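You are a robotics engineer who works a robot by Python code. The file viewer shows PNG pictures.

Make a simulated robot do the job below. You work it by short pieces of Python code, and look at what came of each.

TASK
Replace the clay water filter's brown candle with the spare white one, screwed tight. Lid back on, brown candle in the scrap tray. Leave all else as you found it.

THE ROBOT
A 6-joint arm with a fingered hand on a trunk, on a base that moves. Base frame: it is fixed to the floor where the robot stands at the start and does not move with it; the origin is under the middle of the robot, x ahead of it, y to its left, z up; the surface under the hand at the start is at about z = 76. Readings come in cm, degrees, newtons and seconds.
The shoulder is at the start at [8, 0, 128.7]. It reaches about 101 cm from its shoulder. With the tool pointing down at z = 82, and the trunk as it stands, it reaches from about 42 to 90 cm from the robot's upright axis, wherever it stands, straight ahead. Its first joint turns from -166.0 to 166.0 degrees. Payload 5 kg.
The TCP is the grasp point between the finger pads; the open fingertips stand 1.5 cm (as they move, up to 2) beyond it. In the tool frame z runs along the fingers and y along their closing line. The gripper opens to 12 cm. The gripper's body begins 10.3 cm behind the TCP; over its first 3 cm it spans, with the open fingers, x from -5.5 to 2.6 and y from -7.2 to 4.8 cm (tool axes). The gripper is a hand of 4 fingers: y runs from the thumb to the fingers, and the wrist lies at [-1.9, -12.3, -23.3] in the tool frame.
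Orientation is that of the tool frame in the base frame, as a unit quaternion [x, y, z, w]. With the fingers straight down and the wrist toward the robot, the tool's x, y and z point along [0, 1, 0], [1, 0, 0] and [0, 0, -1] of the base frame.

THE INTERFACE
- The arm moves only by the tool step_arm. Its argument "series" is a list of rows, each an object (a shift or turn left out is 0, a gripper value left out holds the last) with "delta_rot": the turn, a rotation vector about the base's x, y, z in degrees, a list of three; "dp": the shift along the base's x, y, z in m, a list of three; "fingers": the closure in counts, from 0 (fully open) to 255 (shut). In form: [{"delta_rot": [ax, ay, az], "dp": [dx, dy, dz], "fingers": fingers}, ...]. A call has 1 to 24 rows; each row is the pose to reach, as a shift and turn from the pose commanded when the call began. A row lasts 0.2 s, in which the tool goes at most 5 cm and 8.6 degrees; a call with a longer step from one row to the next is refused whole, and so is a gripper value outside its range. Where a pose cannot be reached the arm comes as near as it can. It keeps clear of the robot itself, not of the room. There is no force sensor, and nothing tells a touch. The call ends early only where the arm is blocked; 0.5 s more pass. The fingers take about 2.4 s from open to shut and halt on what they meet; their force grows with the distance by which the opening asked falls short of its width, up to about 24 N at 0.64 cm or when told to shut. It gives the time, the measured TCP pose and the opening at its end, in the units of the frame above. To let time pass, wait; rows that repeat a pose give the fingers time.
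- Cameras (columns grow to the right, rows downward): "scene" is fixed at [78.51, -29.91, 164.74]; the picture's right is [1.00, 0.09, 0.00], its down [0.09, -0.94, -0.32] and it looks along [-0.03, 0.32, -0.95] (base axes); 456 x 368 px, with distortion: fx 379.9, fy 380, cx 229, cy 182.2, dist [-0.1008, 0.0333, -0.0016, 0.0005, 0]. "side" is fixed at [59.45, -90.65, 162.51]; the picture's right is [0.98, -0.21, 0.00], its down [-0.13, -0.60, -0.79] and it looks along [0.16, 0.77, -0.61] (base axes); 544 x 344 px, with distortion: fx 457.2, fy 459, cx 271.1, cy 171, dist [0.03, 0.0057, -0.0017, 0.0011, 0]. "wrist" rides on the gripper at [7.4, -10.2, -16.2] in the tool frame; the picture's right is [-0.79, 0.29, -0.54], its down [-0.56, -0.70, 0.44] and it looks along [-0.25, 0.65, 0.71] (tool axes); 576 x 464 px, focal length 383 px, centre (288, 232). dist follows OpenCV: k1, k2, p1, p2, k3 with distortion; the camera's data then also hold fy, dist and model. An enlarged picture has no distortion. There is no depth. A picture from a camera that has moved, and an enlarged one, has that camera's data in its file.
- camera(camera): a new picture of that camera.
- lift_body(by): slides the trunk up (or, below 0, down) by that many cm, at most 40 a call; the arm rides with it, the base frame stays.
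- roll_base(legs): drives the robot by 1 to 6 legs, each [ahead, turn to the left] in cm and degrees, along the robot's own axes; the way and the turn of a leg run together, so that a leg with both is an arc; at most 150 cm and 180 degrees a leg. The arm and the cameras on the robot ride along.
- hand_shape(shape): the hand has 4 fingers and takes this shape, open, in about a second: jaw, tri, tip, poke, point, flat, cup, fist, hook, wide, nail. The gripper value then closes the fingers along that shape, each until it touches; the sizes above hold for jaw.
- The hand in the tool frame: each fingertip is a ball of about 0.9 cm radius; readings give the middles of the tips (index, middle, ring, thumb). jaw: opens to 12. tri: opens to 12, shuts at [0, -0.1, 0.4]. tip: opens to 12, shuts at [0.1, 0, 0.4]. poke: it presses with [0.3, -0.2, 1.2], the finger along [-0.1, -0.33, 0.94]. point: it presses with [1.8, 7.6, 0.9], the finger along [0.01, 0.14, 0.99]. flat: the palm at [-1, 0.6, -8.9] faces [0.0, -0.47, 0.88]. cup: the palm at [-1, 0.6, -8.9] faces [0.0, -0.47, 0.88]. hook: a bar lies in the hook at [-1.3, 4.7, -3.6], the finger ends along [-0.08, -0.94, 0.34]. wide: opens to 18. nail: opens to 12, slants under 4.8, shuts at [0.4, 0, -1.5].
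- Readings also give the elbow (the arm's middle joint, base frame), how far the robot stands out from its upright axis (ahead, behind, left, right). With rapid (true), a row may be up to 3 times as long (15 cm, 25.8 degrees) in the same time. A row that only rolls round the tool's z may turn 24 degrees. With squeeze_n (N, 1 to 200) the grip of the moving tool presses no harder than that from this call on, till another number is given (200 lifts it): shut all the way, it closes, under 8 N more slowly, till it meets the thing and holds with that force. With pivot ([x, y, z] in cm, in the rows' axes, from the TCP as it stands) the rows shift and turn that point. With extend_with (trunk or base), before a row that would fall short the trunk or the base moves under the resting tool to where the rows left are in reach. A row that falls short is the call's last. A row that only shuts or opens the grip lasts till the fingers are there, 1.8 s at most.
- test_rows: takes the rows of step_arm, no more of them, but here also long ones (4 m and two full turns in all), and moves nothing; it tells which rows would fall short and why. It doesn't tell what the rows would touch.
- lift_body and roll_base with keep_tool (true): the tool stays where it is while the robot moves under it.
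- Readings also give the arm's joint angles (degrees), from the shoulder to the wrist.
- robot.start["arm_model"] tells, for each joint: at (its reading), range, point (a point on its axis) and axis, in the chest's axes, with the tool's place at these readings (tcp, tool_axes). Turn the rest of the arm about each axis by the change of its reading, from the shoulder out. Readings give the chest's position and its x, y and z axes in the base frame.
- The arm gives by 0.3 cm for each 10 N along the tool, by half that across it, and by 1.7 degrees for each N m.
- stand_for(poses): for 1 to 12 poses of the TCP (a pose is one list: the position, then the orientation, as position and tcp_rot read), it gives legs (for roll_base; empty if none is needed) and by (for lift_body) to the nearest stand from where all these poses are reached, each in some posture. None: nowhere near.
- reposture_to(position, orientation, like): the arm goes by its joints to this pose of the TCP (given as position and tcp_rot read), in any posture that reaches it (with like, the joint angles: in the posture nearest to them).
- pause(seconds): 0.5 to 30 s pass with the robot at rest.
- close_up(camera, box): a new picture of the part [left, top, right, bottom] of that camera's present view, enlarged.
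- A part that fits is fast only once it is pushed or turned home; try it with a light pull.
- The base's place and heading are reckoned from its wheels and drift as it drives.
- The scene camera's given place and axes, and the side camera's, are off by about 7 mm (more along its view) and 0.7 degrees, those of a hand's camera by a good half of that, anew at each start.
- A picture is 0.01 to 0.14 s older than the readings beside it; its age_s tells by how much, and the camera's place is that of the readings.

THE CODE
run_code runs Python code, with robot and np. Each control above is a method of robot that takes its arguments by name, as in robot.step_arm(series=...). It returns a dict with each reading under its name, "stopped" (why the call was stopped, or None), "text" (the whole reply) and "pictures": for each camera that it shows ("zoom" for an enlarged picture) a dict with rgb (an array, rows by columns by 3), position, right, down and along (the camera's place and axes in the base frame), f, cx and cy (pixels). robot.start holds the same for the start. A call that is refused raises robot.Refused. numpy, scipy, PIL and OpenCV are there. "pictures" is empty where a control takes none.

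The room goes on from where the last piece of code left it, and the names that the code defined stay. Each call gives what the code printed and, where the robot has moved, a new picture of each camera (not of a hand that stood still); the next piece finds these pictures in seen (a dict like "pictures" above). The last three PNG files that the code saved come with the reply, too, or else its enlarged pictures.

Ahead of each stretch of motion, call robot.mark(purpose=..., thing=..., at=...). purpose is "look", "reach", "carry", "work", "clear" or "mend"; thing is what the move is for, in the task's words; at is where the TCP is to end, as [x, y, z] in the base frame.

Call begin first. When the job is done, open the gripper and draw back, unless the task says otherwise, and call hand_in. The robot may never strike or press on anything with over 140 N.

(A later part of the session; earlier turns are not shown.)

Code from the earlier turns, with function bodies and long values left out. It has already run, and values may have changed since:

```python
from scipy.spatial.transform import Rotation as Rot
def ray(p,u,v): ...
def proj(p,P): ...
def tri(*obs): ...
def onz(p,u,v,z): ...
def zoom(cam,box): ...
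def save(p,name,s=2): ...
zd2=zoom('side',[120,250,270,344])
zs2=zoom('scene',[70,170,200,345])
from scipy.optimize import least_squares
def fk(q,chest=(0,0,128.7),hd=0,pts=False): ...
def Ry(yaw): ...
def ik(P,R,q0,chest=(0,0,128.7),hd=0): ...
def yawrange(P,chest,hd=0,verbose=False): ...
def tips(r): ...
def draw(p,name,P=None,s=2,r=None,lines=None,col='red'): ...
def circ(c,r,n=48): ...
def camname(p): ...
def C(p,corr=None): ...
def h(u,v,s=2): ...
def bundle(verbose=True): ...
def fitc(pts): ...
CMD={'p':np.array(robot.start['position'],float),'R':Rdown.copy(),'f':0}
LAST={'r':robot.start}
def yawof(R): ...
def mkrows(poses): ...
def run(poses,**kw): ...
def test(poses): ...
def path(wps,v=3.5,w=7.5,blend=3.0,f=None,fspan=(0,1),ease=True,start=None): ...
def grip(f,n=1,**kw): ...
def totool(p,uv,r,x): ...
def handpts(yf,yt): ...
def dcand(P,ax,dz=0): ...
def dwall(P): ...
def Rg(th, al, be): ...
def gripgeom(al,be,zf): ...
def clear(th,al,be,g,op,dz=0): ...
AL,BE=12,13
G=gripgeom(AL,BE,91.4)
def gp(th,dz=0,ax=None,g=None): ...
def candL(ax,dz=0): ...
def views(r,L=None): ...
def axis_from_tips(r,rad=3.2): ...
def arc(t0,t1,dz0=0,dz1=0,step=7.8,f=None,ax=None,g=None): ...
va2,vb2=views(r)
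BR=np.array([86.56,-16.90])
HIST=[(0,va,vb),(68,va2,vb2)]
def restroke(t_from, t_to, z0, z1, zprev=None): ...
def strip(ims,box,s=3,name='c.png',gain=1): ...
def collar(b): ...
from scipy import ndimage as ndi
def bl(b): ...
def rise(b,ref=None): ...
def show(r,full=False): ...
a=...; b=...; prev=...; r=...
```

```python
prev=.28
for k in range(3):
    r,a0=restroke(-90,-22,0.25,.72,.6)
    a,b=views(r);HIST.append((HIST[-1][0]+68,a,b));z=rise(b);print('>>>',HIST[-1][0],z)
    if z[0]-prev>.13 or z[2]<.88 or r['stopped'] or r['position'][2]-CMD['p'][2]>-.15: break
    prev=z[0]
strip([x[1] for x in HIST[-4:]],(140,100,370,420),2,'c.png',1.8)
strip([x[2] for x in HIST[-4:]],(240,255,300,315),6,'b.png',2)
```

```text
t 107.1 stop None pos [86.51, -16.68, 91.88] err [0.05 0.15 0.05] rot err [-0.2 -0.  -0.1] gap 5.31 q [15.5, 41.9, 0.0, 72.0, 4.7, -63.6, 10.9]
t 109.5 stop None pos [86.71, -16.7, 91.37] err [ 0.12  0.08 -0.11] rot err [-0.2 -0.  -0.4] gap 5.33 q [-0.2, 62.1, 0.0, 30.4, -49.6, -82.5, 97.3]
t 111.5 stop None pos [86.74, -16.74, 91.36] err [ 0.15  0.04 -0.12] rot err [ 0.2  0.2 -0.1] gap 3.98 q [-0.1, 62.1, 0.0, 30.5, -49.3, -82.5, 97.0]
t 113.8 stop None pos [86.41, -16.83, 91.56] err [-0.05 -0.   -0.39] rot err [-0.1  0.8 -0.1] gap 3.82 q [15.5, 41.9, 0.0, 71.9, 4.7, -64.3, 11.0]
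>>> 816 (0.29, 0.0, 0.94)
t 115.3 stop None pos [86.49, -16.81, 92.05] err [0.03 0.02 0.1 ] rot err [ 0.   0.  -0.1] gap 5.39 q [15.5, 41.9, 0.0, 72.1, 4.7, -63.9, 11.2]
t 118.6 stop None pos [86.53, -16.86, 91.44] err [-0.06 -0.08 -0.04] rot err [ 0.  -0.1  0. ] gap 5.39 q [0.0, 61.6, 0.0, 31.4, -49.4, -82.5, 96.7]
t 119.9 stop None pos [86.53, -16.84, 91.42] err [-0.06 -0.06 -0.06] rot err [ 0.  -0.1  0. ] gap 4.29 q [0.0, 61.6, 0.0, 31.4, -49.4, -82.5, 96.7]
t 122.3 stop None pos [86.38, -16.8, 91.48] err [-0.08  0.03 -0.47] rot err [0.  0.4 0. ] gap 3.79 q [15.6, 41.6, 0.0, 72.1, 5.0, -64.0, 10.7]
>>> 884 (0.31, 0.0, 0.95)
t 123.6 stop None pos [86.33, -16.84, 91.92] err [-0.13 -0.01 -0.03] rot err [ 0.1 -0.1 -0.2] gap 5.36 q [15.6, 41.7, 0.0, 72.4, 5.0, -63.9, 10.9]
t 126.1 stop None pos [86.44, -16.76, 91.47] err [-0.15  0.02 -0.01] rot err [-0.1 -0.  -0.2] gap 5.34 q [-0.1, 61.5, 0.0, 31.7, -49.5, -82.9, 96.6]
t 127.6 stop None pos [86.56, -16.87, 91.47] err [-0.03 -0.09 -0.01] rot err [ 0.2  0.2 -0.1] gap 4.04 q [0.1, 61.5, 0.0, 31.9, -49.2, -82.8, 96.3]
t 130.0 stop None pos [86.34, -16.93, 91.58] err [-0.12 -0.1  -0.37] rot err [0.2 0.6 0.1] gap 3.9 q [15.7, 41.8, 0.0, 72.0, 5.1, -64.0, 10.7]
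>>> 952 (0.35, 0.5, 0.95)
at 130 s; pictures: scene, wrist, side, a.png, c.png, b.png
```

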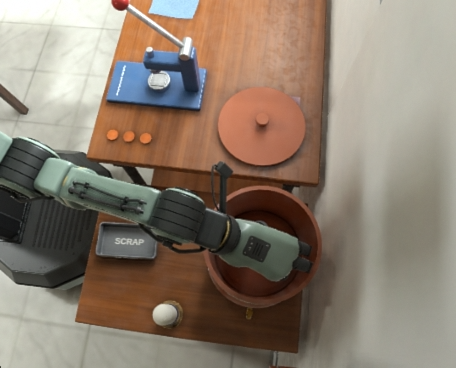

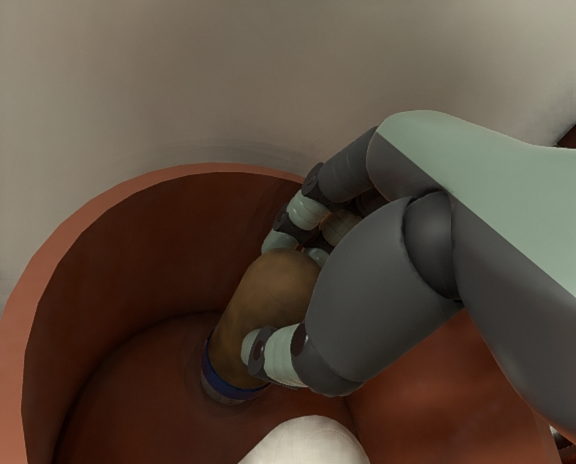

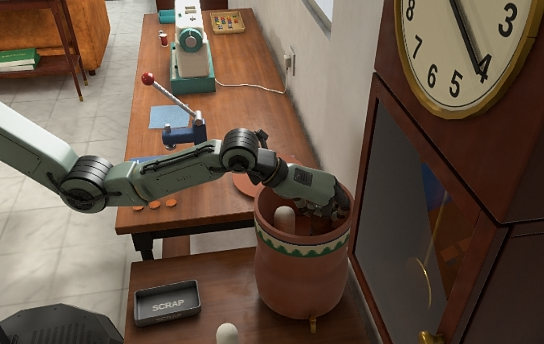

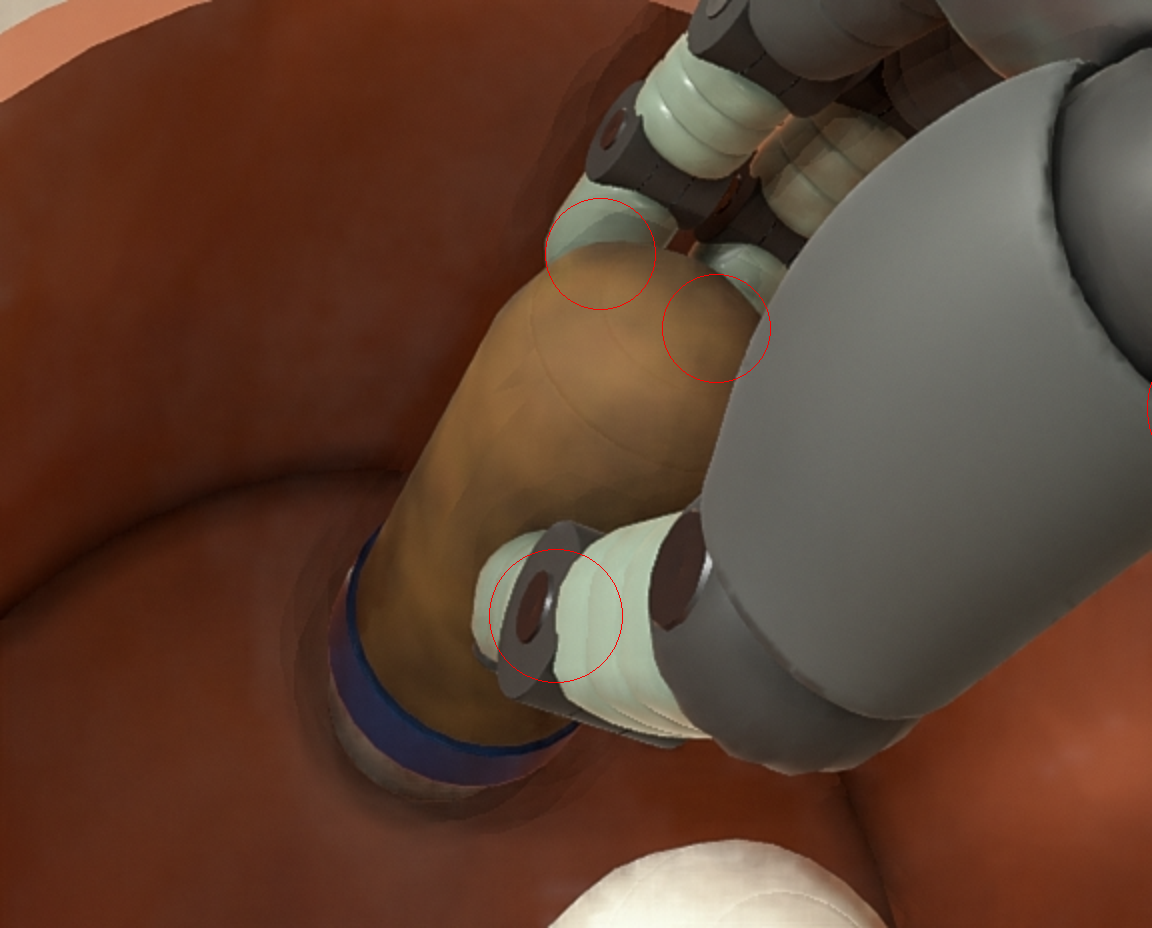

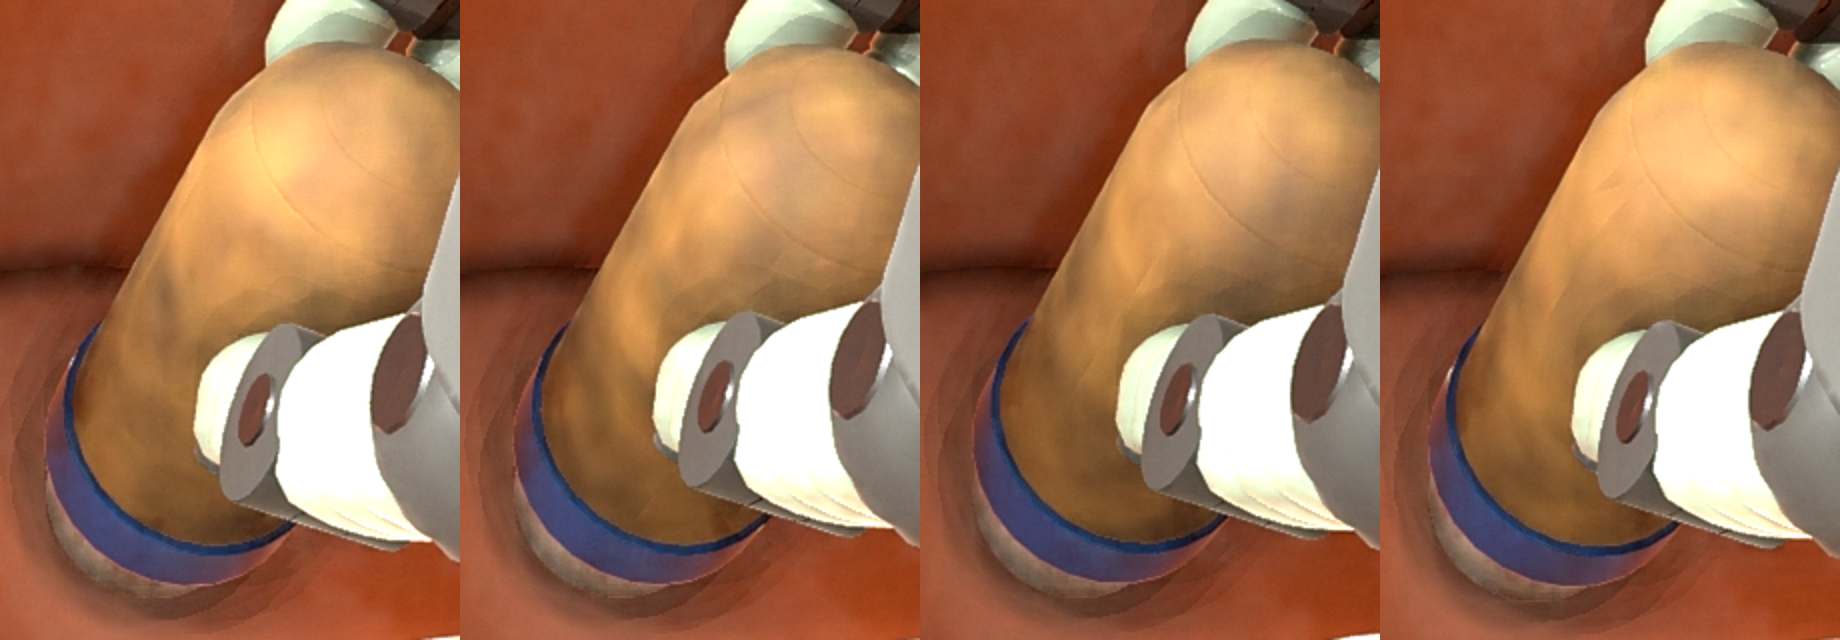

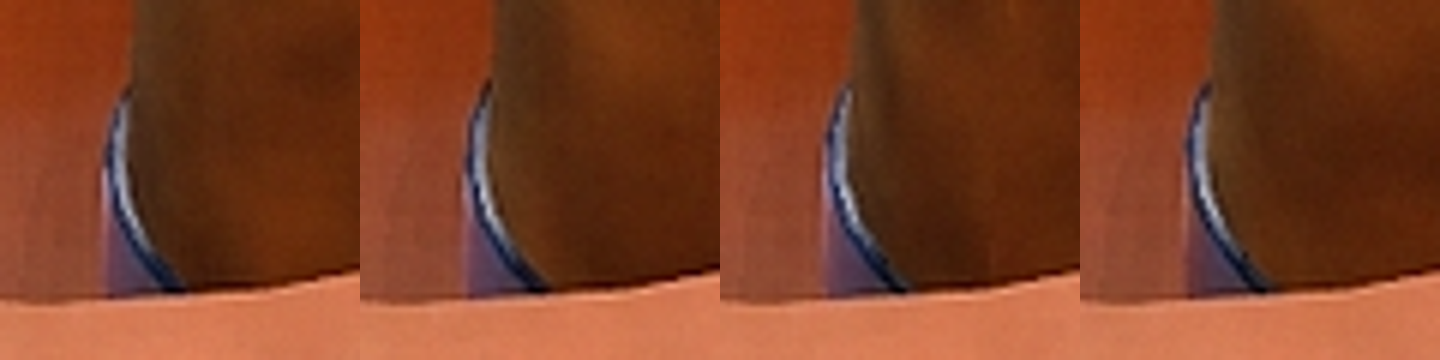

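```python
prev=.35
for k in range(4):
    r,a0=restroke(-90,-22,0.33,.8,.72)
    a,b=views(r);HIST.append((HIST[-1][0]+68,a,b));z=rise(b);print('>>>',HIST[-1][0],z)
    if z[0]-prev>.13 or z[2]<.88 or r['stopped'] or r['position'][2]-CMD['p'][2]>-.15: break
    prev=z[0]
strip([x[1] for x in HIST[-4:]],(140,100,370,420),2,'c.png',1.8)
strip([x[2] for x in HIST[-4:]],(240,255,300,315),6,'b.png',2)
```

```text
t 131.4 stop None pos [86.41, -16.77, 91.98] err [-0.05  0.06  0.03] rot err [ 0.   0.  -0.1] gap 5.38 q [15.6, 41.7, 0.0, 72.4, 5.1, -63.9, 11.0]
t 133.9 stop None pos [86.57, -16.63, 91.58] err [-0.02  0.15  0.02] rot err [-0.1  0.1 -0.2] gap 5.35 q [-0.1, 61.7, 0.0, 31.3, -49.6, -82.8, 96.7]
t 135.4 stop None pos [86.51, -16.86, 91.45] err [-0.08 -0.08 -0.11] rot err [ 0.1  0.1 -0.2] gap 3.98 q [0.0, 61.7, 0.0, 31.3, -49.5, -82.7, 96.6]
t 137.7 stop None pos [86.4, -16.92, 91.68] err [-0.06 -0.09 -0.35] rot err [ 0.3  0.6 -0. ] gap 3.84 q [15.6, 41.9, 0.0, 71.8, 5.0, -64.1, 10.9]
>>> 1020 (0.37, 0.5, 0.96)
t 139.2 stop None pos [86.4, -16.8, 92.09] err [-0.06  0.03  0.06] rot err [ 0.   0.1 -0.4] gap 5.27 q [15.6, 41.8, 0.0, 72.5, 4.9, -64.1, 11.2]
t 141.7 stop None pos [86.57, -16.65, 91.51] err [-0.02  0.13 -0.05] rot err [-0.1  0.2 -0.3] gap 5.27 q [-0.1, 61.8, 0.0, 31.2, -49.5, -82.9, 96.8]
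t 142.8 stop None pos [86.6, -16.92, 91.46] err [ 0.01 -0.14 -0.1 ] rot err [ 0.   0.2 -0.1] gap 4.2 q [0.0, 61.8, 0.0, 31.2, -49.4, -82.8, 96.5]
t 145.1 stop None pos [86.45, -16.92, 91.62] err [-0.01 -0.09 -0.41] rot err [-0.1  0.5  0. ] gap 3.9 q [15.5, 41.7, 0.0, 72.2, 4.7, -64.0, 10.8]
>>> 1088 (0.44, 0.5, 0.97)
t 146.6 stop None pos [86.35, -16.77, 92.04] err [-0.11  0.06  0.01] rot err [-0.1  0.   0. ] gap 5.38 q [15.5, 41.8, 0.0, 72.3, 4.9, -63.9, 10.9]
t 148.9 stop None pos [86.63, -16.74, 91.66] err [0.04 0.04 0.1 ] rot err [ 0.1 -0.2  0. ] gap 5.38 q [0.0, 61.0, 0.0, 33.1, -49.2, -83.0, 95.9]
t 150.9 stop None pos [86.63, -16.69, 91.63] err [0.04 0.09 0.07] rot err [ 0.4 -0.1  0.2] gap 4.17 q [0.1, 61.0, 0.0, 33.1, -48.9, -83.0, 95.7]
t 153.3 stop None pos [86.25, -16.88, 91.62] err [-0.21 -0.05 -0.41] rot err [-0.1  0.6 -0.1] gap 4.05 q [15.6, 41.8, 0.0, 72.2, 4.8, -64.3, 10.8]
>>> 1156 (0.44, 0.5, 0.96)
t 155.0 stop None pos [86.46, -16.7, 92.11] err [0.   0.13 0.08] rot err [-0.1 -0.  -0.1] gap 5.43 q [15.5, 41.8, 0.0, 72.4, 5.0, -64.1, 10.9]
t 157.5 stop None pos [86.54, -16.92, 91.6] err [-0.05 -0.14  0.04] rot err [-0.1 -0.  -0.1] gap 5.43 q [0.1, 60.8, 0.0, 33.4, -49.5, -83.2, 95.8]
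t 158.6 stop None pos [86.55, -16.91, 91.56] err [-0.04 -0.13  0.  ] rot err [-0.1  0.   0.1] gap 4.35 q [0.1, 60.8, 0.0, 33.5, -49.4, -83.1, 95.6]
t 161.0 stop None pos [86.26, -17.07, 91.77] err [-0.2  -0.24 -0.26] rot err [-0.1  0.2  0.1] gap 3.99 q [15.7, 41.7, 0.0, 72.3, 5.0, -64.0, 10.6]
>>> 1224 (0.5, 0.5, 0.97)
at 161 s; pictures: scene, wrist, side, a.png, c.png, b.png
```

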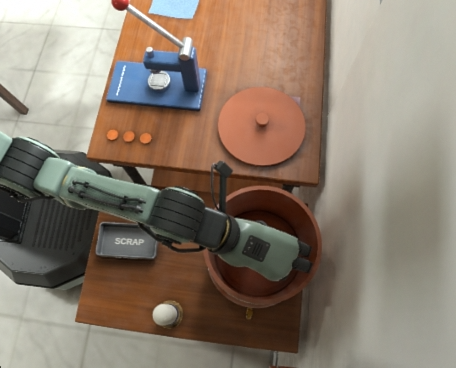

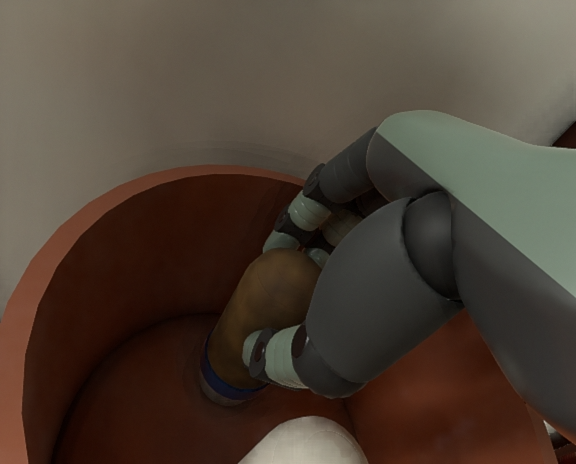

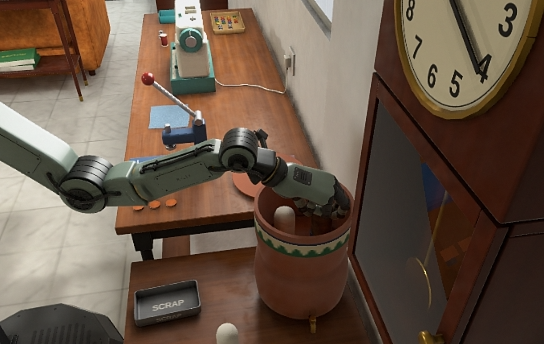

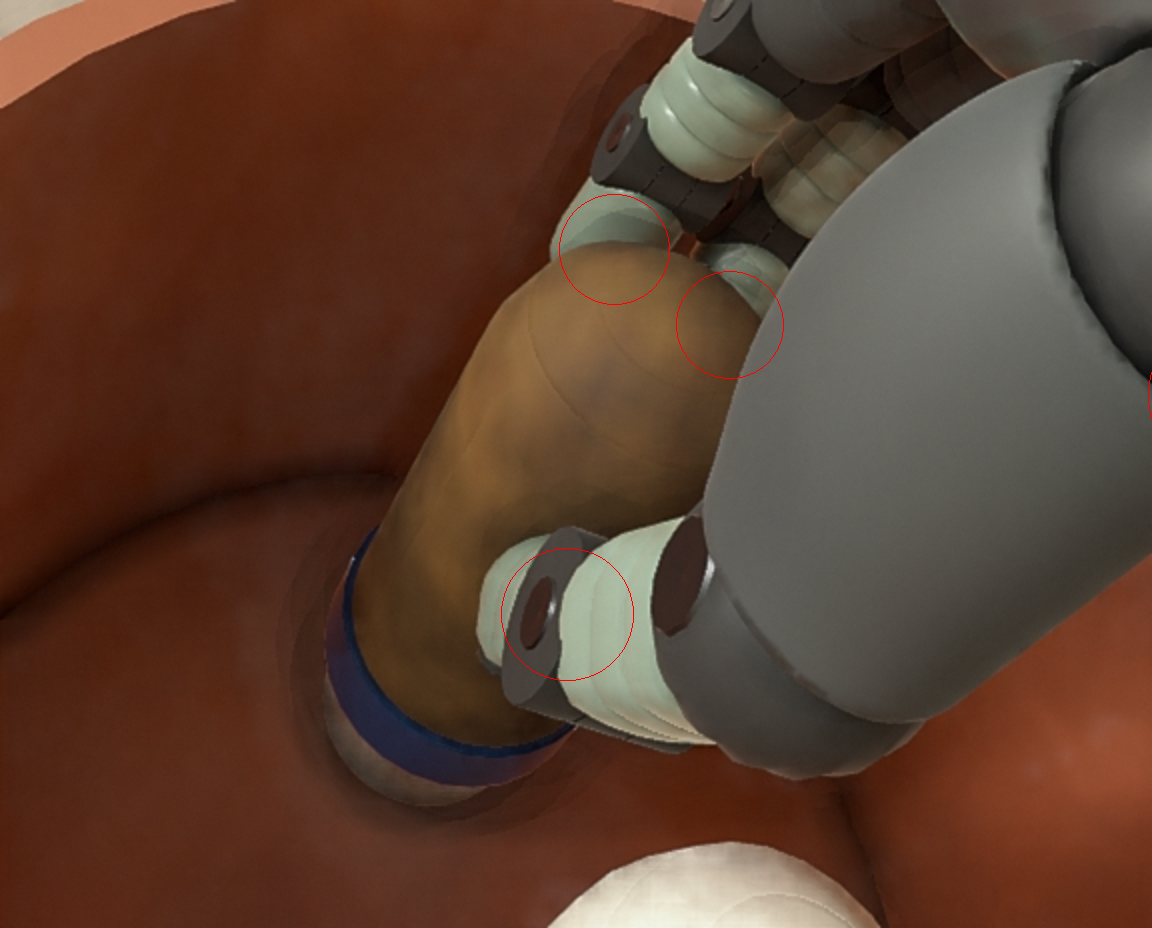

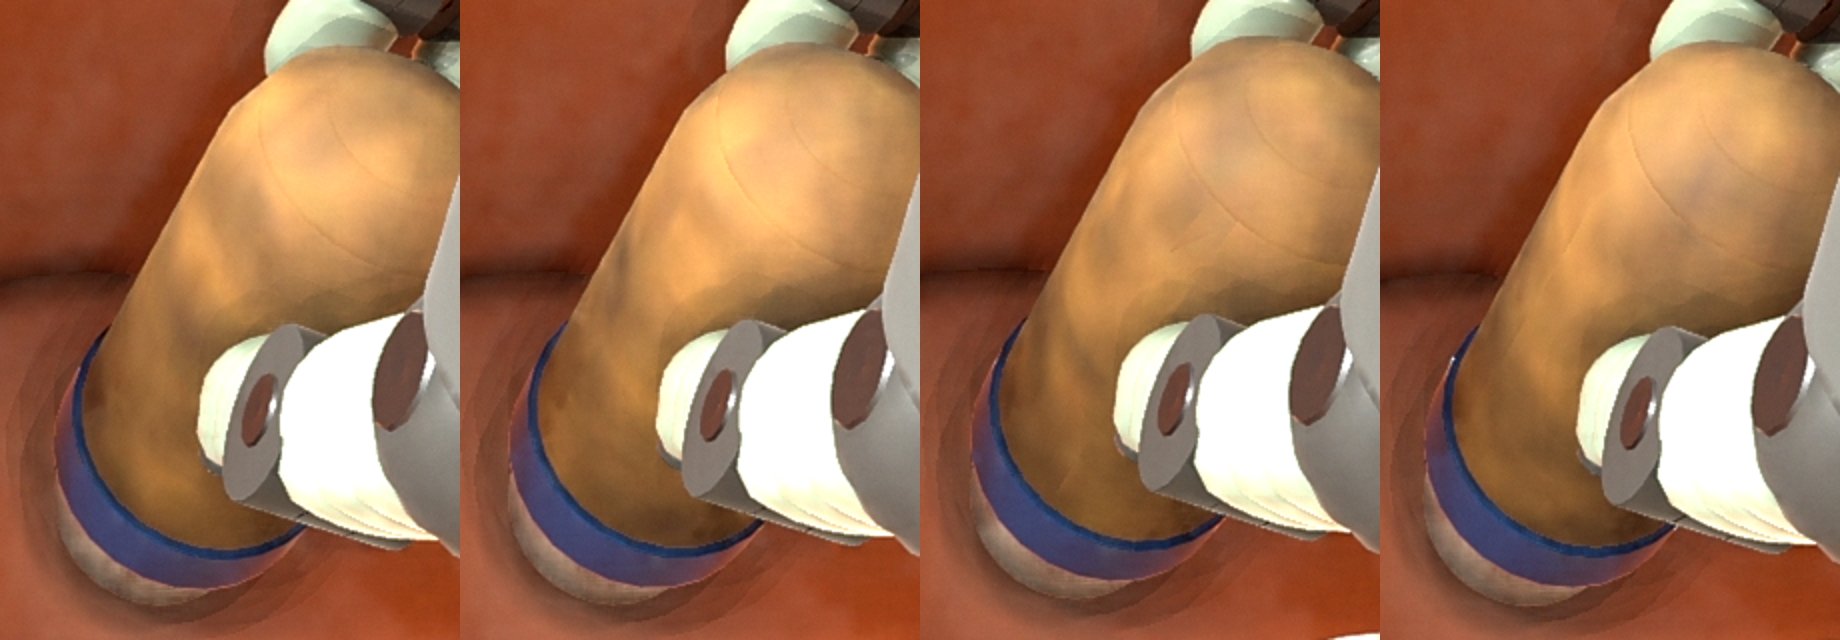

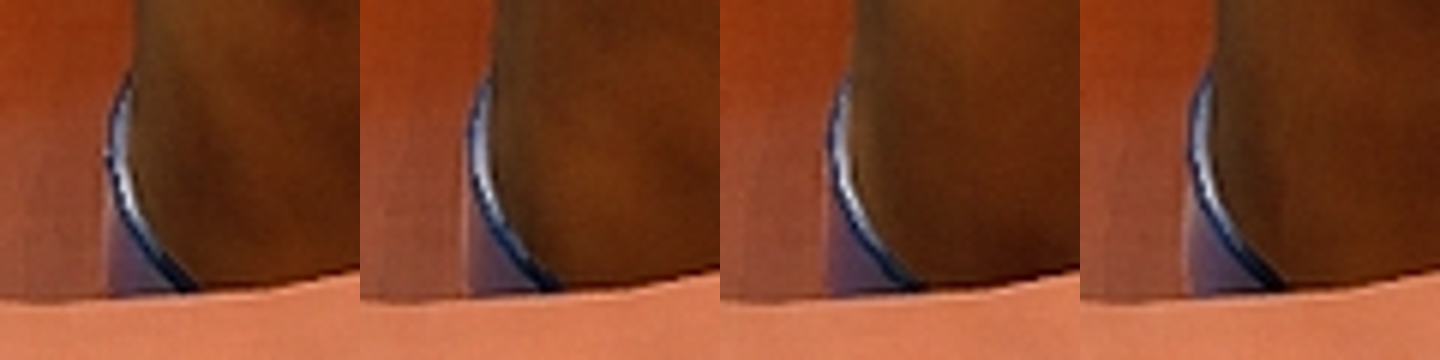

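```python
prev=.5
for k in range(4):
    z0=prev-.05
    r,a0=restroke(-90,-22,z0,z0+.47,CMD['p'][2]-G[2])
    a,b=views(r);HIST.append((HIST[-1][0]+68,a,b));z=rise(b,HIST[14][2]);z=(z[0]+.35,)+z[1:];print('>>>',HIST[-1][0],z)
    if z[0]-prev>.13 or z[2]<.88 or r['stopped'] or r['position'][2]-CMD['p'][2]>-.15: break
    prev=z[0]
strip([x[1] for x in HIST[-4:]],(140,100,370,420),2,'c.png',1.8)
strip([x[2] for x in HIST[-4:]],(240,255,300,315),6,'b.png',2)
```

```text
t 162.5 stop None pos [86.41, -16.86, 92.1] err [-0.05 -0.03  0.07] rot err [-0.1 -0.   0. ] gap 5.37 q [15.6, 41.7, 0.0, 72.6, 5.0, -63.8, 10.9]
t 165.4 stop None pos [86.44, -16.68, 91.72] err [-0.15  0.1   0.04] rot err [-0.1 -0.1  0.1] gap 5.35 q [-0.1, 61.1, 0.0, 32.9, -49.5, -83.1, 95.9]
t 167.5 stop None pos [86.47, -16.72, 91.7] err [-0.12  0.06  0.02] rot err [ 0.1 -0.1  0.3] gap 3.99 q [0.0, 60.9, 0.0, 33.4, -49.2, -83.2, 95.6]
t 170.0 stop None pos [86.36, -16.88, 91.82] err [-0.1  -0.05 -0.33] rot err [-0.2  0.6  0.2] gap 3.86 q [15.6, 41.7, 0.0, 72.4, 5.0, -64.4, 10.5]
>>> 1292 (0.5, 0.0, 0.97)
t 171.4 stop None pos [86.42, -16.82, 92.15] err [-0.04  0.01  0.  ] rot err [-0.1  0.1  0.2] gap 5.43 q [15.6, 41.9, 0.0, 72.5, 5.0, -64.2, 10.7]
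t 174.2 stop None pos [86.55, -16.8, 91.61] err [-0.04 -0.02 -0.07] rot err [-0.1 -0.2  0.2] gap 5.39 q [0.0, 60.7, 0.0, 33.9, -49.4, -83.2, 95.4]
t 175.5 stop None pos [86.47, -16.8, 91.78] err [-0.12 -0.02  0.1 ] rot err [-0.1 -0.2  0.2] gap 4.42 q [0.0, 60.7, 0.0, 33.7, -49.4, -83.1, 95.4]
t 177.9 stop None pos [86.27, -16.87, 91.83] err [-0.19 -0.04 -0.32] rot err [-0.4  0.6 -0. ] gap 3.97 q [15.6, 41.8, 0.0, 72.4, 4.6, -64.4, 10.8]
>>> 1360 (0.53, 0.0, 0.96)
t 179.4 stop None pos [86.37, -16.89, 92.05] err [-0.09 -0.06 -0.1 ] rot err [-0.1  0.   0. ] gap 5.38 q [15.6, 41.8, 0.0, 72.6, 4.8, -64.1, 10.9]
t 181.8 stop None pos [86.47, -16.77, 91.73] err [-0.12  0.01  0.02] rot err [-0.1  0.1 -0.1] gap 5.33 q [-0.1, 61.2, 0.0, 32.6, -49.6, -83.1, 96.2]
t 182.9 stop None pos [86.48, -16.82, 91.68] err [-0.11 -0.04 -0.03] rot err [-0.3 -0.1 -0. ] gap 4.35 q [-0.1, 61.2, 0.0, 32.7, -49.6, -83.0, 95.9]
t 185.3 stop None pos [86.47, -16.7, 91.97] err [ 0.01  0.13 -0.21] rot err [-0.2  0.   0.1] gap 3.9 q [15.5, 42.0, 0.0, 72.2, 4.9, -64.1, 10.7]
>>> 1428 (0.77, 1.5, 0.95)
at 185 s; pictures: scene, wrist, side, a.png, c.png, b.png
```

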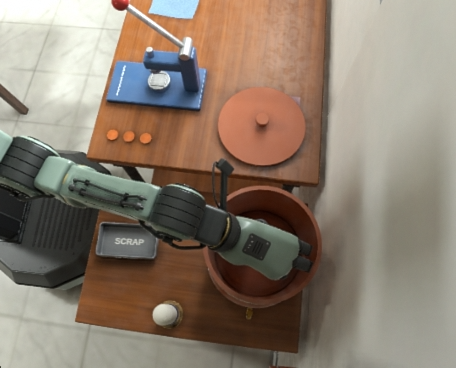

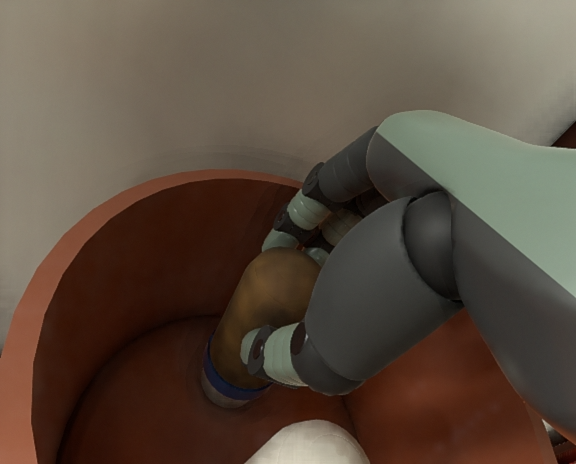

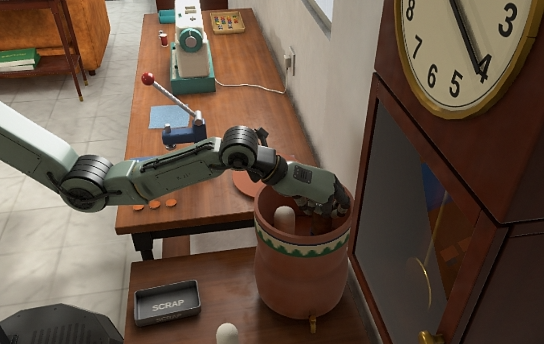

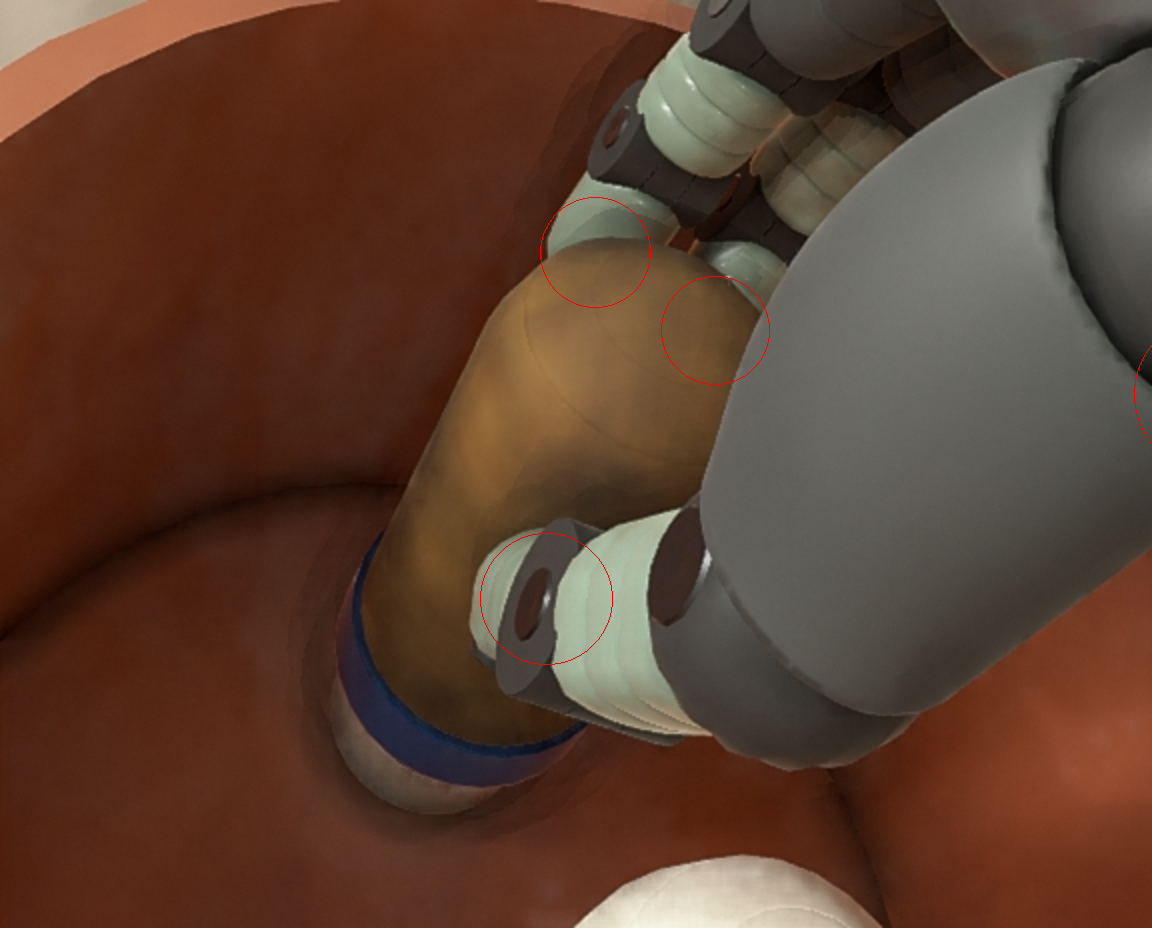

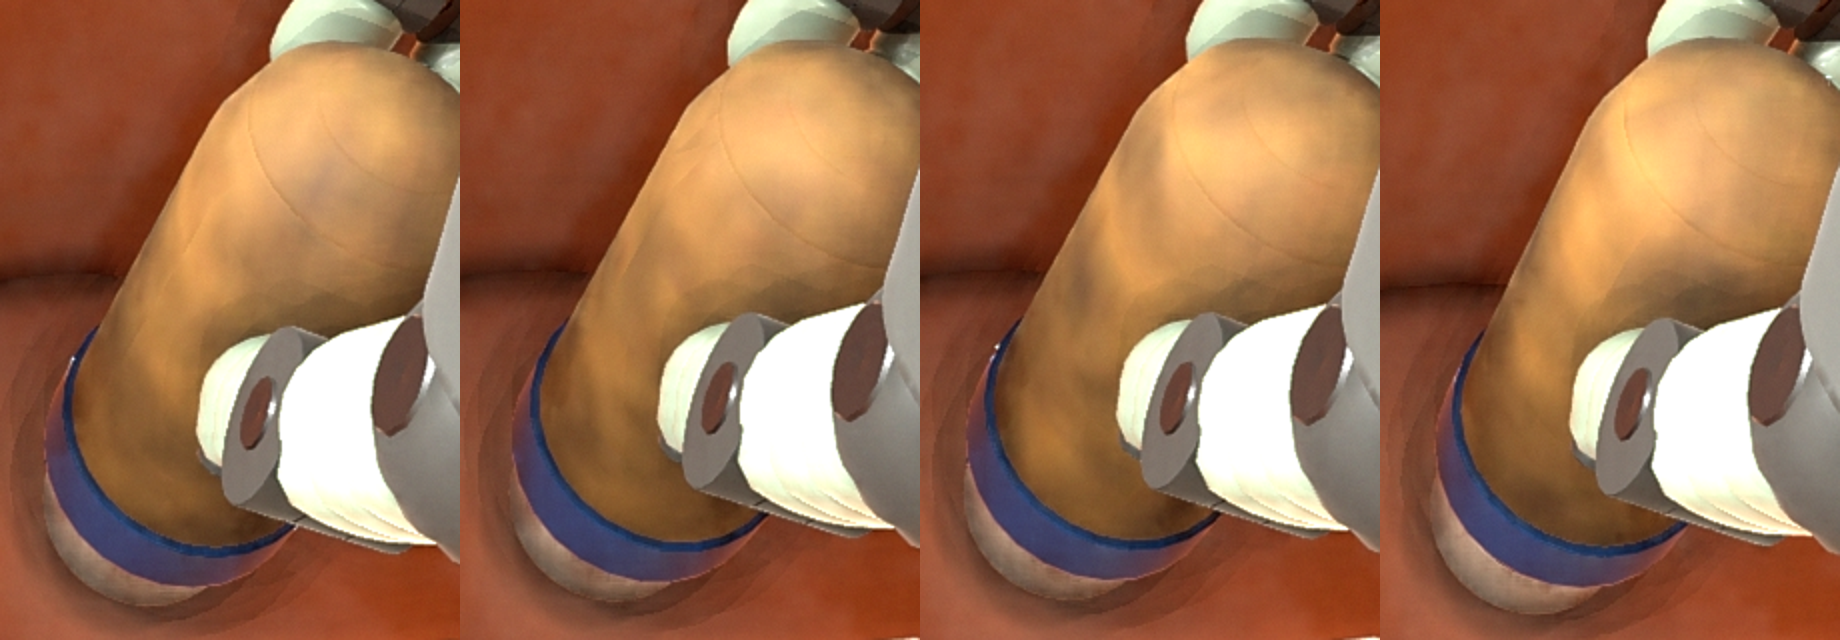

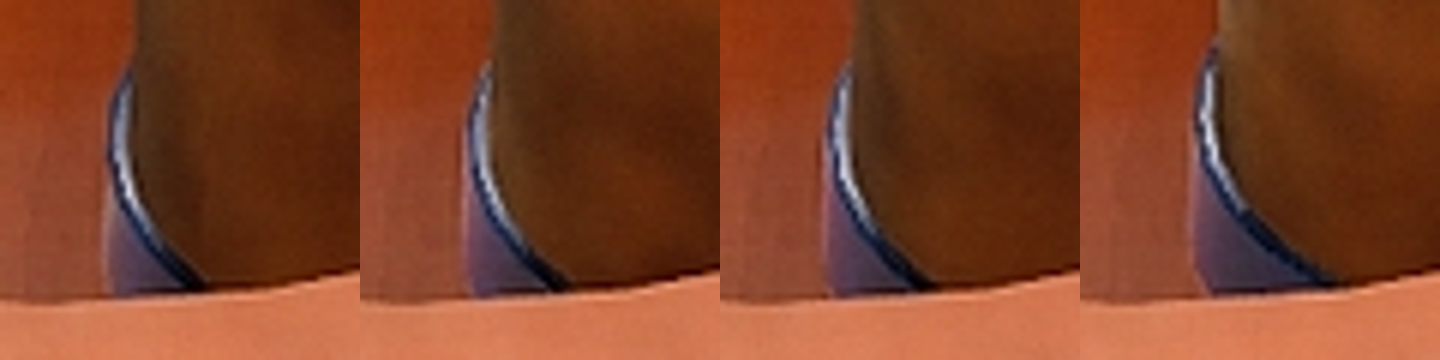

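```python
rfree=LAST['r'];afree=a
robot.mark(purpose='carry',thing='brown candle',at=[44,-14.7,71])
P0,R0_=CMD['p'].copy(),CMD['R'].copy()
ps=[(P0+[0,0,z],R0_,255) for z in (.4,1.0,1.8,3,4.6,6,6.5)]
r=run(ps)
rl=r;al_=zoom('wrist',[120,180,420,464]);bl_=zoom('side',[268,150,358,245])
L=[circ([*BR,82.2],2.3),circ([*BR,82.2],.6)]
draw(C(al_),'a.png',lines=L);draw(C(bl_),'b.png',lines=L)
```

```text
t 187.0 stop None pos [86.52, -16.8, 98.62] err [ 0.06  0.03 -0.06] rot err [-0.   0.1  0.1] gap 3.87 q [15.5, 45.8, 0.0, 76.4, 4.6, -72.0, 11.7]
at 187 s; pictures: scene, wrist, side, a.png, b.png
```

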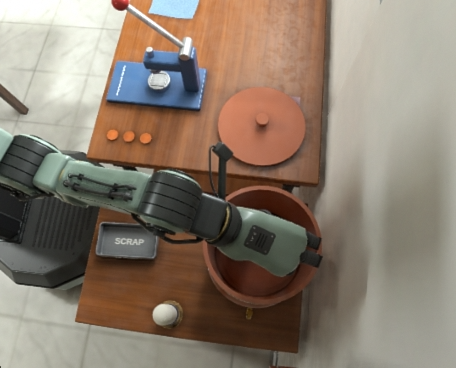

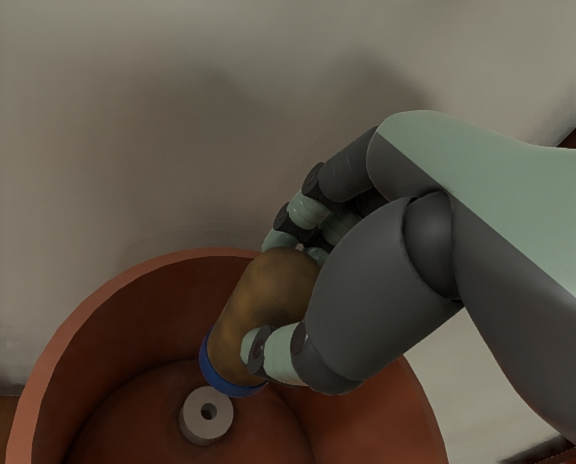

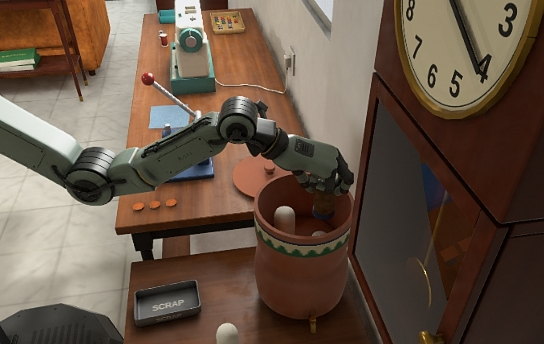

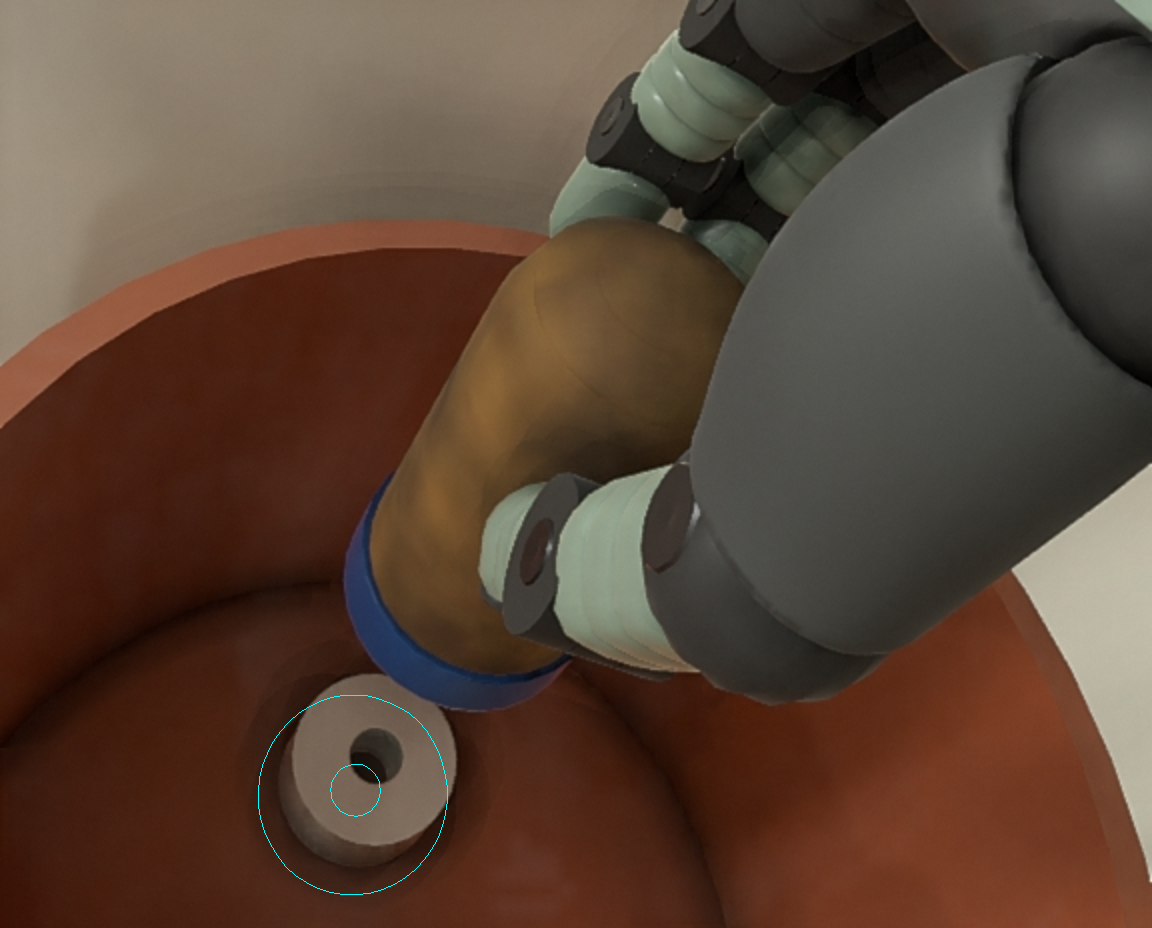

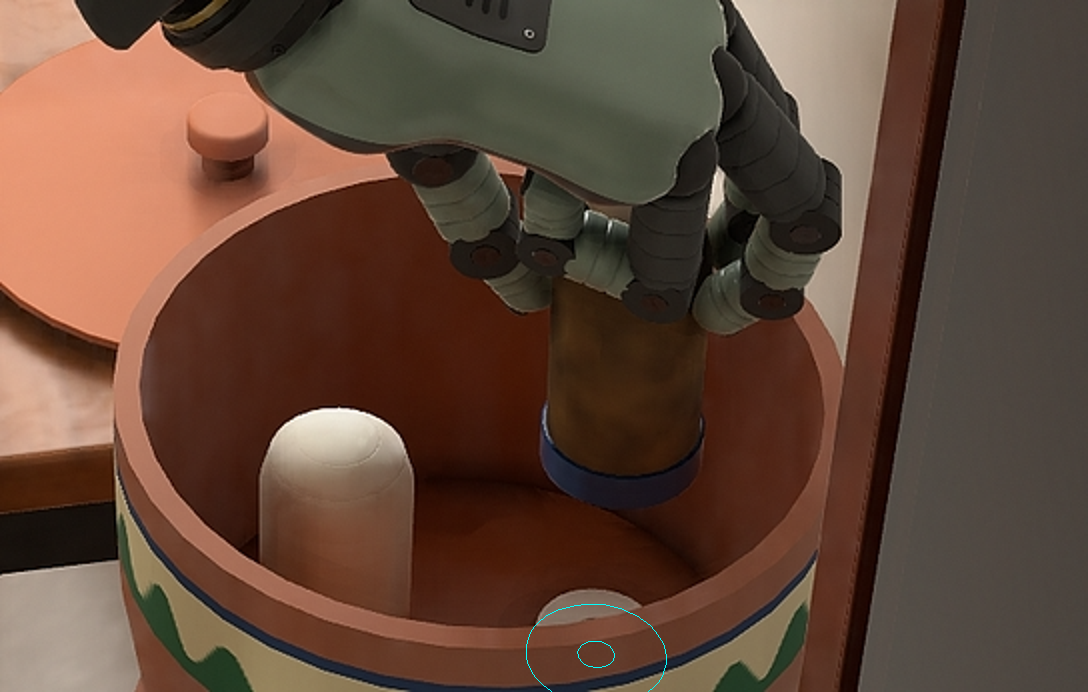

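```python
for z in (82.8,83.1,83.4):
    print(z,'hole',fitc([onz(C(al_),*h(u,v),z) for u,v in [(350,756),(376,729),(403,756),(377,784)]]),'boss',fitc([onz(C(al_),*h(u,v),z) for u,v in [(293,755),(372,674),(457,763),(378,846),(318,820),(318,695)]]),
      'side boss',fitc([onz(C(bl_),*h(u,v),z) for u,v in [(538,620),(560,597),(592,589),(622,595),(640,608)]]),onz(C(bl_),*h(590,619),z))
def fit_ring(obs,rad,c0,axis=(0,0,1)):
    """obs: list of (pic,u,v) on a ring with given normal; fit centre"""
    a=np.array(axis,float);a/=np.linalg.norm(a)
    def f(c):
        r=[]
        for p,u,v in obs:
            o,d=ray(C(p),*h(u,v));X=o+d*((c-o)@a)/(d@a);r.append(np.linalg.norm(X-c)-rad)
        return r
    s=least_squares(f,c0);return s.x.round(2),np.round(s.fun,2)
print('collar bottom',fit_ring([(al_,344,580),(al_,360,640),(al_,410,690),(al_,475,712),(al_,535,694),(bl_,541,455),(bl_,570,495),(bl_,622,509),(bl_,675,496),(bl_,701,462)],2.56,[86.5,-17,90.4]))
print('collar top',fit_ring([(al_,363,545),(al_,385,610),(al_,440,665),(al_,505,682),(al_,555,668),(bl_,542,425),(bl_,570,465),(bl_,622,479),(bl_,675,465),(bl_,704,430)],2.56,[86.5,-17,91.6]))
print('tray rim',[tri((C(zs2),*h(*a)),(C(zd2),*h(*b)))[0] for a,b in [((320,222),(110,308)),((560,232),(548,224)),((548,366),(577,413)),((302,354),(113,508))]])
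print('tray edges',[onz(C(zs2),*h(u,v),67.3) for u,v in [(309,285),(440,222),(558,300),(425,362)]], 'floor',[onz(C(zs2),*h(u,v),64.6) for u,v in [(330,290),(440,238),(548,300),(430,356)]])
print('low table near edge',onz(C(zs2),*h(346,44),64.2),onz(C(zs2),*h(202,642),64.2))
```

```text
82.8 hole (array([ 87.11, -17.26]), np.float64(0.65)) boss (array([ 87.13, -17.27]), np.float64(2.03)) side boss (array([ 86.64, -16.41]), np.float64(1.89)) [ 86.62 -15.88  82.8 ]
83.1 hole (array([ 87.  , -17.17]), np.float64(0.65)) boss (array([ 87.01, -17.18]), np.float64(2.01)) side boss (array([ 86.54, -16.7 ]), np.float64(1.89)) [ 86.52 -16.16  83.1 ]
83.4 hole (array([ 86.88, -17.09]), np.float64(0.64)) boss (array([ 86.9, -17.1]), np.float64(1.99)) side boss (array([ 86.44, -16.97]), np.float64(1.88)) [ 86.42 -16.44  83.4 ]
collar bottom (array([ 86.99, -16.88,  91.19]), array([ 0.04, -0.05, -0.17, -0.2 , -0.27,  0.13,  0.22,  0.11, -0.11,
       -0.22]))
collar top (array([ 86.95, -16.93,  92.52]), array([ 0.07, -0.09, -0.15, -0.22, -0.3 ,  0.14,  0.27,  0.14, -0.16,
       -0.21]))
tray rim [array([ 40.47, -10.72,  67.38]), array([55.82, -9.94, 66.97]), array([ 56.26, -18.43,  67.13]), array([ 40.88, -19.08,  67.33])]
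tray edges [array([ 40.52, -14.78,  67.3 ]), array([ 48.13, -10.04,  67.3 ]), array([ 56.47, -14.36,  67.3 ]), array([ 48.75, -18.92,  67.3 ])] floor [array([ 40.93, -14.58,  64.6 ]), array([ 47.5 , -10.56,  64.6 ]), array([ 55.23, -14.  ,  64.6 ]), array([ 48.2 , -18.23,  64.6 ])]
low table near edge [38.52  2.39 64.2 ] [ 37.22 -36.48  64.2 ]
at 187 s; pictures: none, as the robot has not moved
```

```python
R00=Rg(0,AL,BE);u_t=R00.T@np.array([0,0,-1.]);c_t=R00.T@np.array([-G[0],-G[1],0])
TC=np.array([48.35,-14.5]);TA=np.radians(2.8)
def dtray(P):
    c,s=np.cos(TA),np.sin(TA);q=(P[:,:2]-TC)@np.array([[c,-s],[s,c]])
    dx=np.abs(q[:,0])-7.85;dy=np.abs(q[:,1])-4.4
    sd_=np.where((dx<0)&(dy<0),np.maximum(dx,dy),np.hypot(np.maximum(dx,0),np.maximum(dy,0)))
    dw=np.hypot(np.abs(sd_),np.maximum(P[:,2]-67.3,0))-.15
    dt=np.hypot(np.maximum(37.8-P[:,0],0),np.maximum(P[:,2]-64.5,0))
    return np.minimum(dw,dt)
def laypose(e,th,psi=2.8,lift=0,xb=53.0):
    Rt=Rot.from_euler('z',psi,degrees=True).as_matrix()@Rot.from_euler('y',-(90-e),degrees=True).as_matrix()
    R=Rt@Rg(th,AL,BE);u=R@u_t
    B=np.array([xb,TC[1]+(xb-TC[0])*np.tan(TA),64.6+2.56*np.cos(np.radians(e))+lift])
    return B-8.0*u-R@c_t,R
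BODY=np.array([[-1.5,1,-10],[-3,1,-10],[0,-4,-10],[-1.9,-3,-13],[-1.9,-7,-17],[-1.9,-12.3,-23.3],[7.4,-10.2,-16.2]]);BRAD=np.array([3.5,3,3,4.5,4.5,5.5,3])
def layclear(P,R,op=.6):
    H=handpts(3+op,3+op);X=np.vstack([v[0] for v in H.values()])@R.T+P;rad=np.concatenate([v[1] for v in H.values()])
    return round((dtray(X)-rad).min(),1),round((dtray(BODY@R.T+P)-BRAD).min(),1)
rs=np.random.default_rng(0)
def iks(P,R,cz,n=8):
    sols=[]
    for k in range(n):
        q0=np.array([rs.uniform(-20,70),rs.uniform(-10,40),0,rs.uniform(40,130),rs.uniform(-150,150),rs.uniform(-100,100),rs.uniform(-150,150)])
        q,e=ik(P,R,q0,np.array([0.05,0,cz]))
        if e<.05 and not any(np.abs(q-s).max()<3 for s in sols): sols.append(q)
    return [s.round(0).astype(int).tolist() for s in sols]
for e in (20,30):
  for th in (-100,-80,-60,-30,0,30,60,80,100):
    P,R=laypose(e,th);print(e,th,P.round(1),'wrist',(P+R@[-1.9,-12.3,-23.3]).round(0),'cam',(P+R@[7.4,-10.2,-16.2]).round(0),layclear(P,R),iks(P,R,128.7))
```

```text
20 -100 [ 45.5 -14.5  69.8] wrist [25.  2. 73.] cam [33. -3. 81.] (np.float64(-1.0), np.float64(1.6)) [[-7, -23, 0, 90, 87, 55, 21], [-7, -23, 0, 90, -93, -55, -159]]
20 -80 [ 45.5 -14.5  69.8] wrist [23. -0. 67.] cam [31. -1. 76.] (np.float64(-1.0), np.float64(1.3)) [[1, -21, 0, 77, -124, -54, -146], [1, -21, 0, 77, 56, 54, 34]]
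20 -60 [ 45.5 -14.5  69.7] wrist [22. -4. 63.] cam [30. -2. 72.] (np.float64(-1.1), np.float64(1.3)) [[18, -17, 0, 64, 17, 60, 50], [18, -17, 0, 64, -163, -60, -130]]
20 -30 [ 45.5 -14.6  69.7] wrist [ 21. -13.  59.] cam [28. -5. 66.] (np.float64(-1.4), np.float64(0.5)) [[45, -6, 0, 46, -29, 83, 56], [45, -6, 0, 46, 151, -83, -124]]
20 0 [ 45.4 -14.6  69.6] wrist [ 22. -23.  60.] cam [ 27. -12.  62.] (np.float64(-1.3), np.float64(0.5)) [[58, 4, 0, 38, -58, 101, 44], [58, 4, 0, 38, 123, -101, -136]]
20 30 [ 45.5 -14.7  69.6] wrist [ 24. -30.  66.] cam [ 27. -19.  62.] (np.float64(-1.2), np.float64(1.6)) [[62, 7, 0, 47, -79, 107, 32], [62, 7, 0, 47, 101, -107, -148]]
20 60 [ 45.5 -14.7  69.7] wrist [ 27. -34.  74.] cam [ 28. -25.  65.] (np.float64(-0.4), np.float64(2.8)) [[60, 6, 0, 65, -97, 109, 23], [60, 6, 0, 65, 83, -109, -157]]
20 80 [ 45.5 -14.8  69.7] wrist [ 30. -33.  80.] cam [ 30. -28.  69.] (np.float64(0.5), np.float64(4.1)) [[57, 4, 0, 78, -108, 110, 17], [57, 4, 0, 78, 72, -109, -163]]
20 100 [ 45.5 -14.8  69.7] wrist [ 31. -31.  85.] cam [ 32. -29.  74.] (np.float64(0.4), np.float64(5.6)) [[53, 1, 0, 91, -121, 109, 11], [53, 1, 0, 91, 59, -109, -169]]
30 -100 [ 46.1 -14.5  70.9] wrist [27.  2. 77.] cam [36. -2. 84.] (np.float64(0.4), np.float64(2.9)) [[-7, -24, 0, 99, 100, 55, -1]]
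30 -80 [ 46.1 -14.5  70.8] wrist [24. -0. 72.] cam [33. -1. 80.] (np.float64(0.5), np.float64(2.9)) [[1, -24, 0, 89, 69, 46, 12]]
30 -60 [ 46.1 -14.5  70.8] wrist [22. -5. 68.] cam [31. -2. 75.] (np.float64(0.5), np.float64(2.6)) [[18, -23, 0, 80, 21, 42, 39], [18, -23, 0, 80, -159, -42, -140]]
30 -30 [ 46.  -14.5  70.7] wrist [ 20. -13.  65.] cam [28. -5. 70.] (np.float64(-0.7), np.float64(2.5)) [[47, -15, 0, 68, -38, 65, 64]]
30 0 [ 46.  -14.6  70.7] wrist [ 21. -23.  66.] cam [ 26. -12.  67.] (np.float64(-0.9), np.float64(2.5)) [[60, -5, 0, 62, -64, 87, 58], [60, -5, 0, 62, 116, -87, -122]]
30 30 [ 46.  -14.6  70.7] wrist [ 25. -30.  71.] cam [ 26. -19.  66.] (np.float64(0.1), np.float64(2.7)) [[61, 1, 0, 65, -83, 99, 48], [61, 1, 0, 65, 97, -99, -132]]
30 60 [ 46.  -14.7  70.7] wrist [ 29. -33.  78.] cam [ 29. -25.  70.] (np.float64(0.7), np.float64(4.4)) [[58, 4, 0, 75, -100, 107, 37], [58, 4, 0, 75, 80, -107, -143]]
30 80 [ 46.1 -14.7  70.8] wrist [ 32. -33.  84.] cam [ 31. -28.  73.] (np.float64(1.4), np.float64(5.9)) [[54, 5, 0, 84, 68, -110, -150], [54, 5, 0, 84, -112, 110, 30]]
30 100 [ 46.1 -14.7  70.8] wrist [ 35. -31.  89.] cam [ 33. -29.  77.] (np.float64(1.5), np.float64(7.5)) [[49, 4, 0, 93, 55, -112, -157], [49, 4, 0, 93, -125, 112, 23]]
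at 187 s; pictures: none, as the robot has not moved
```

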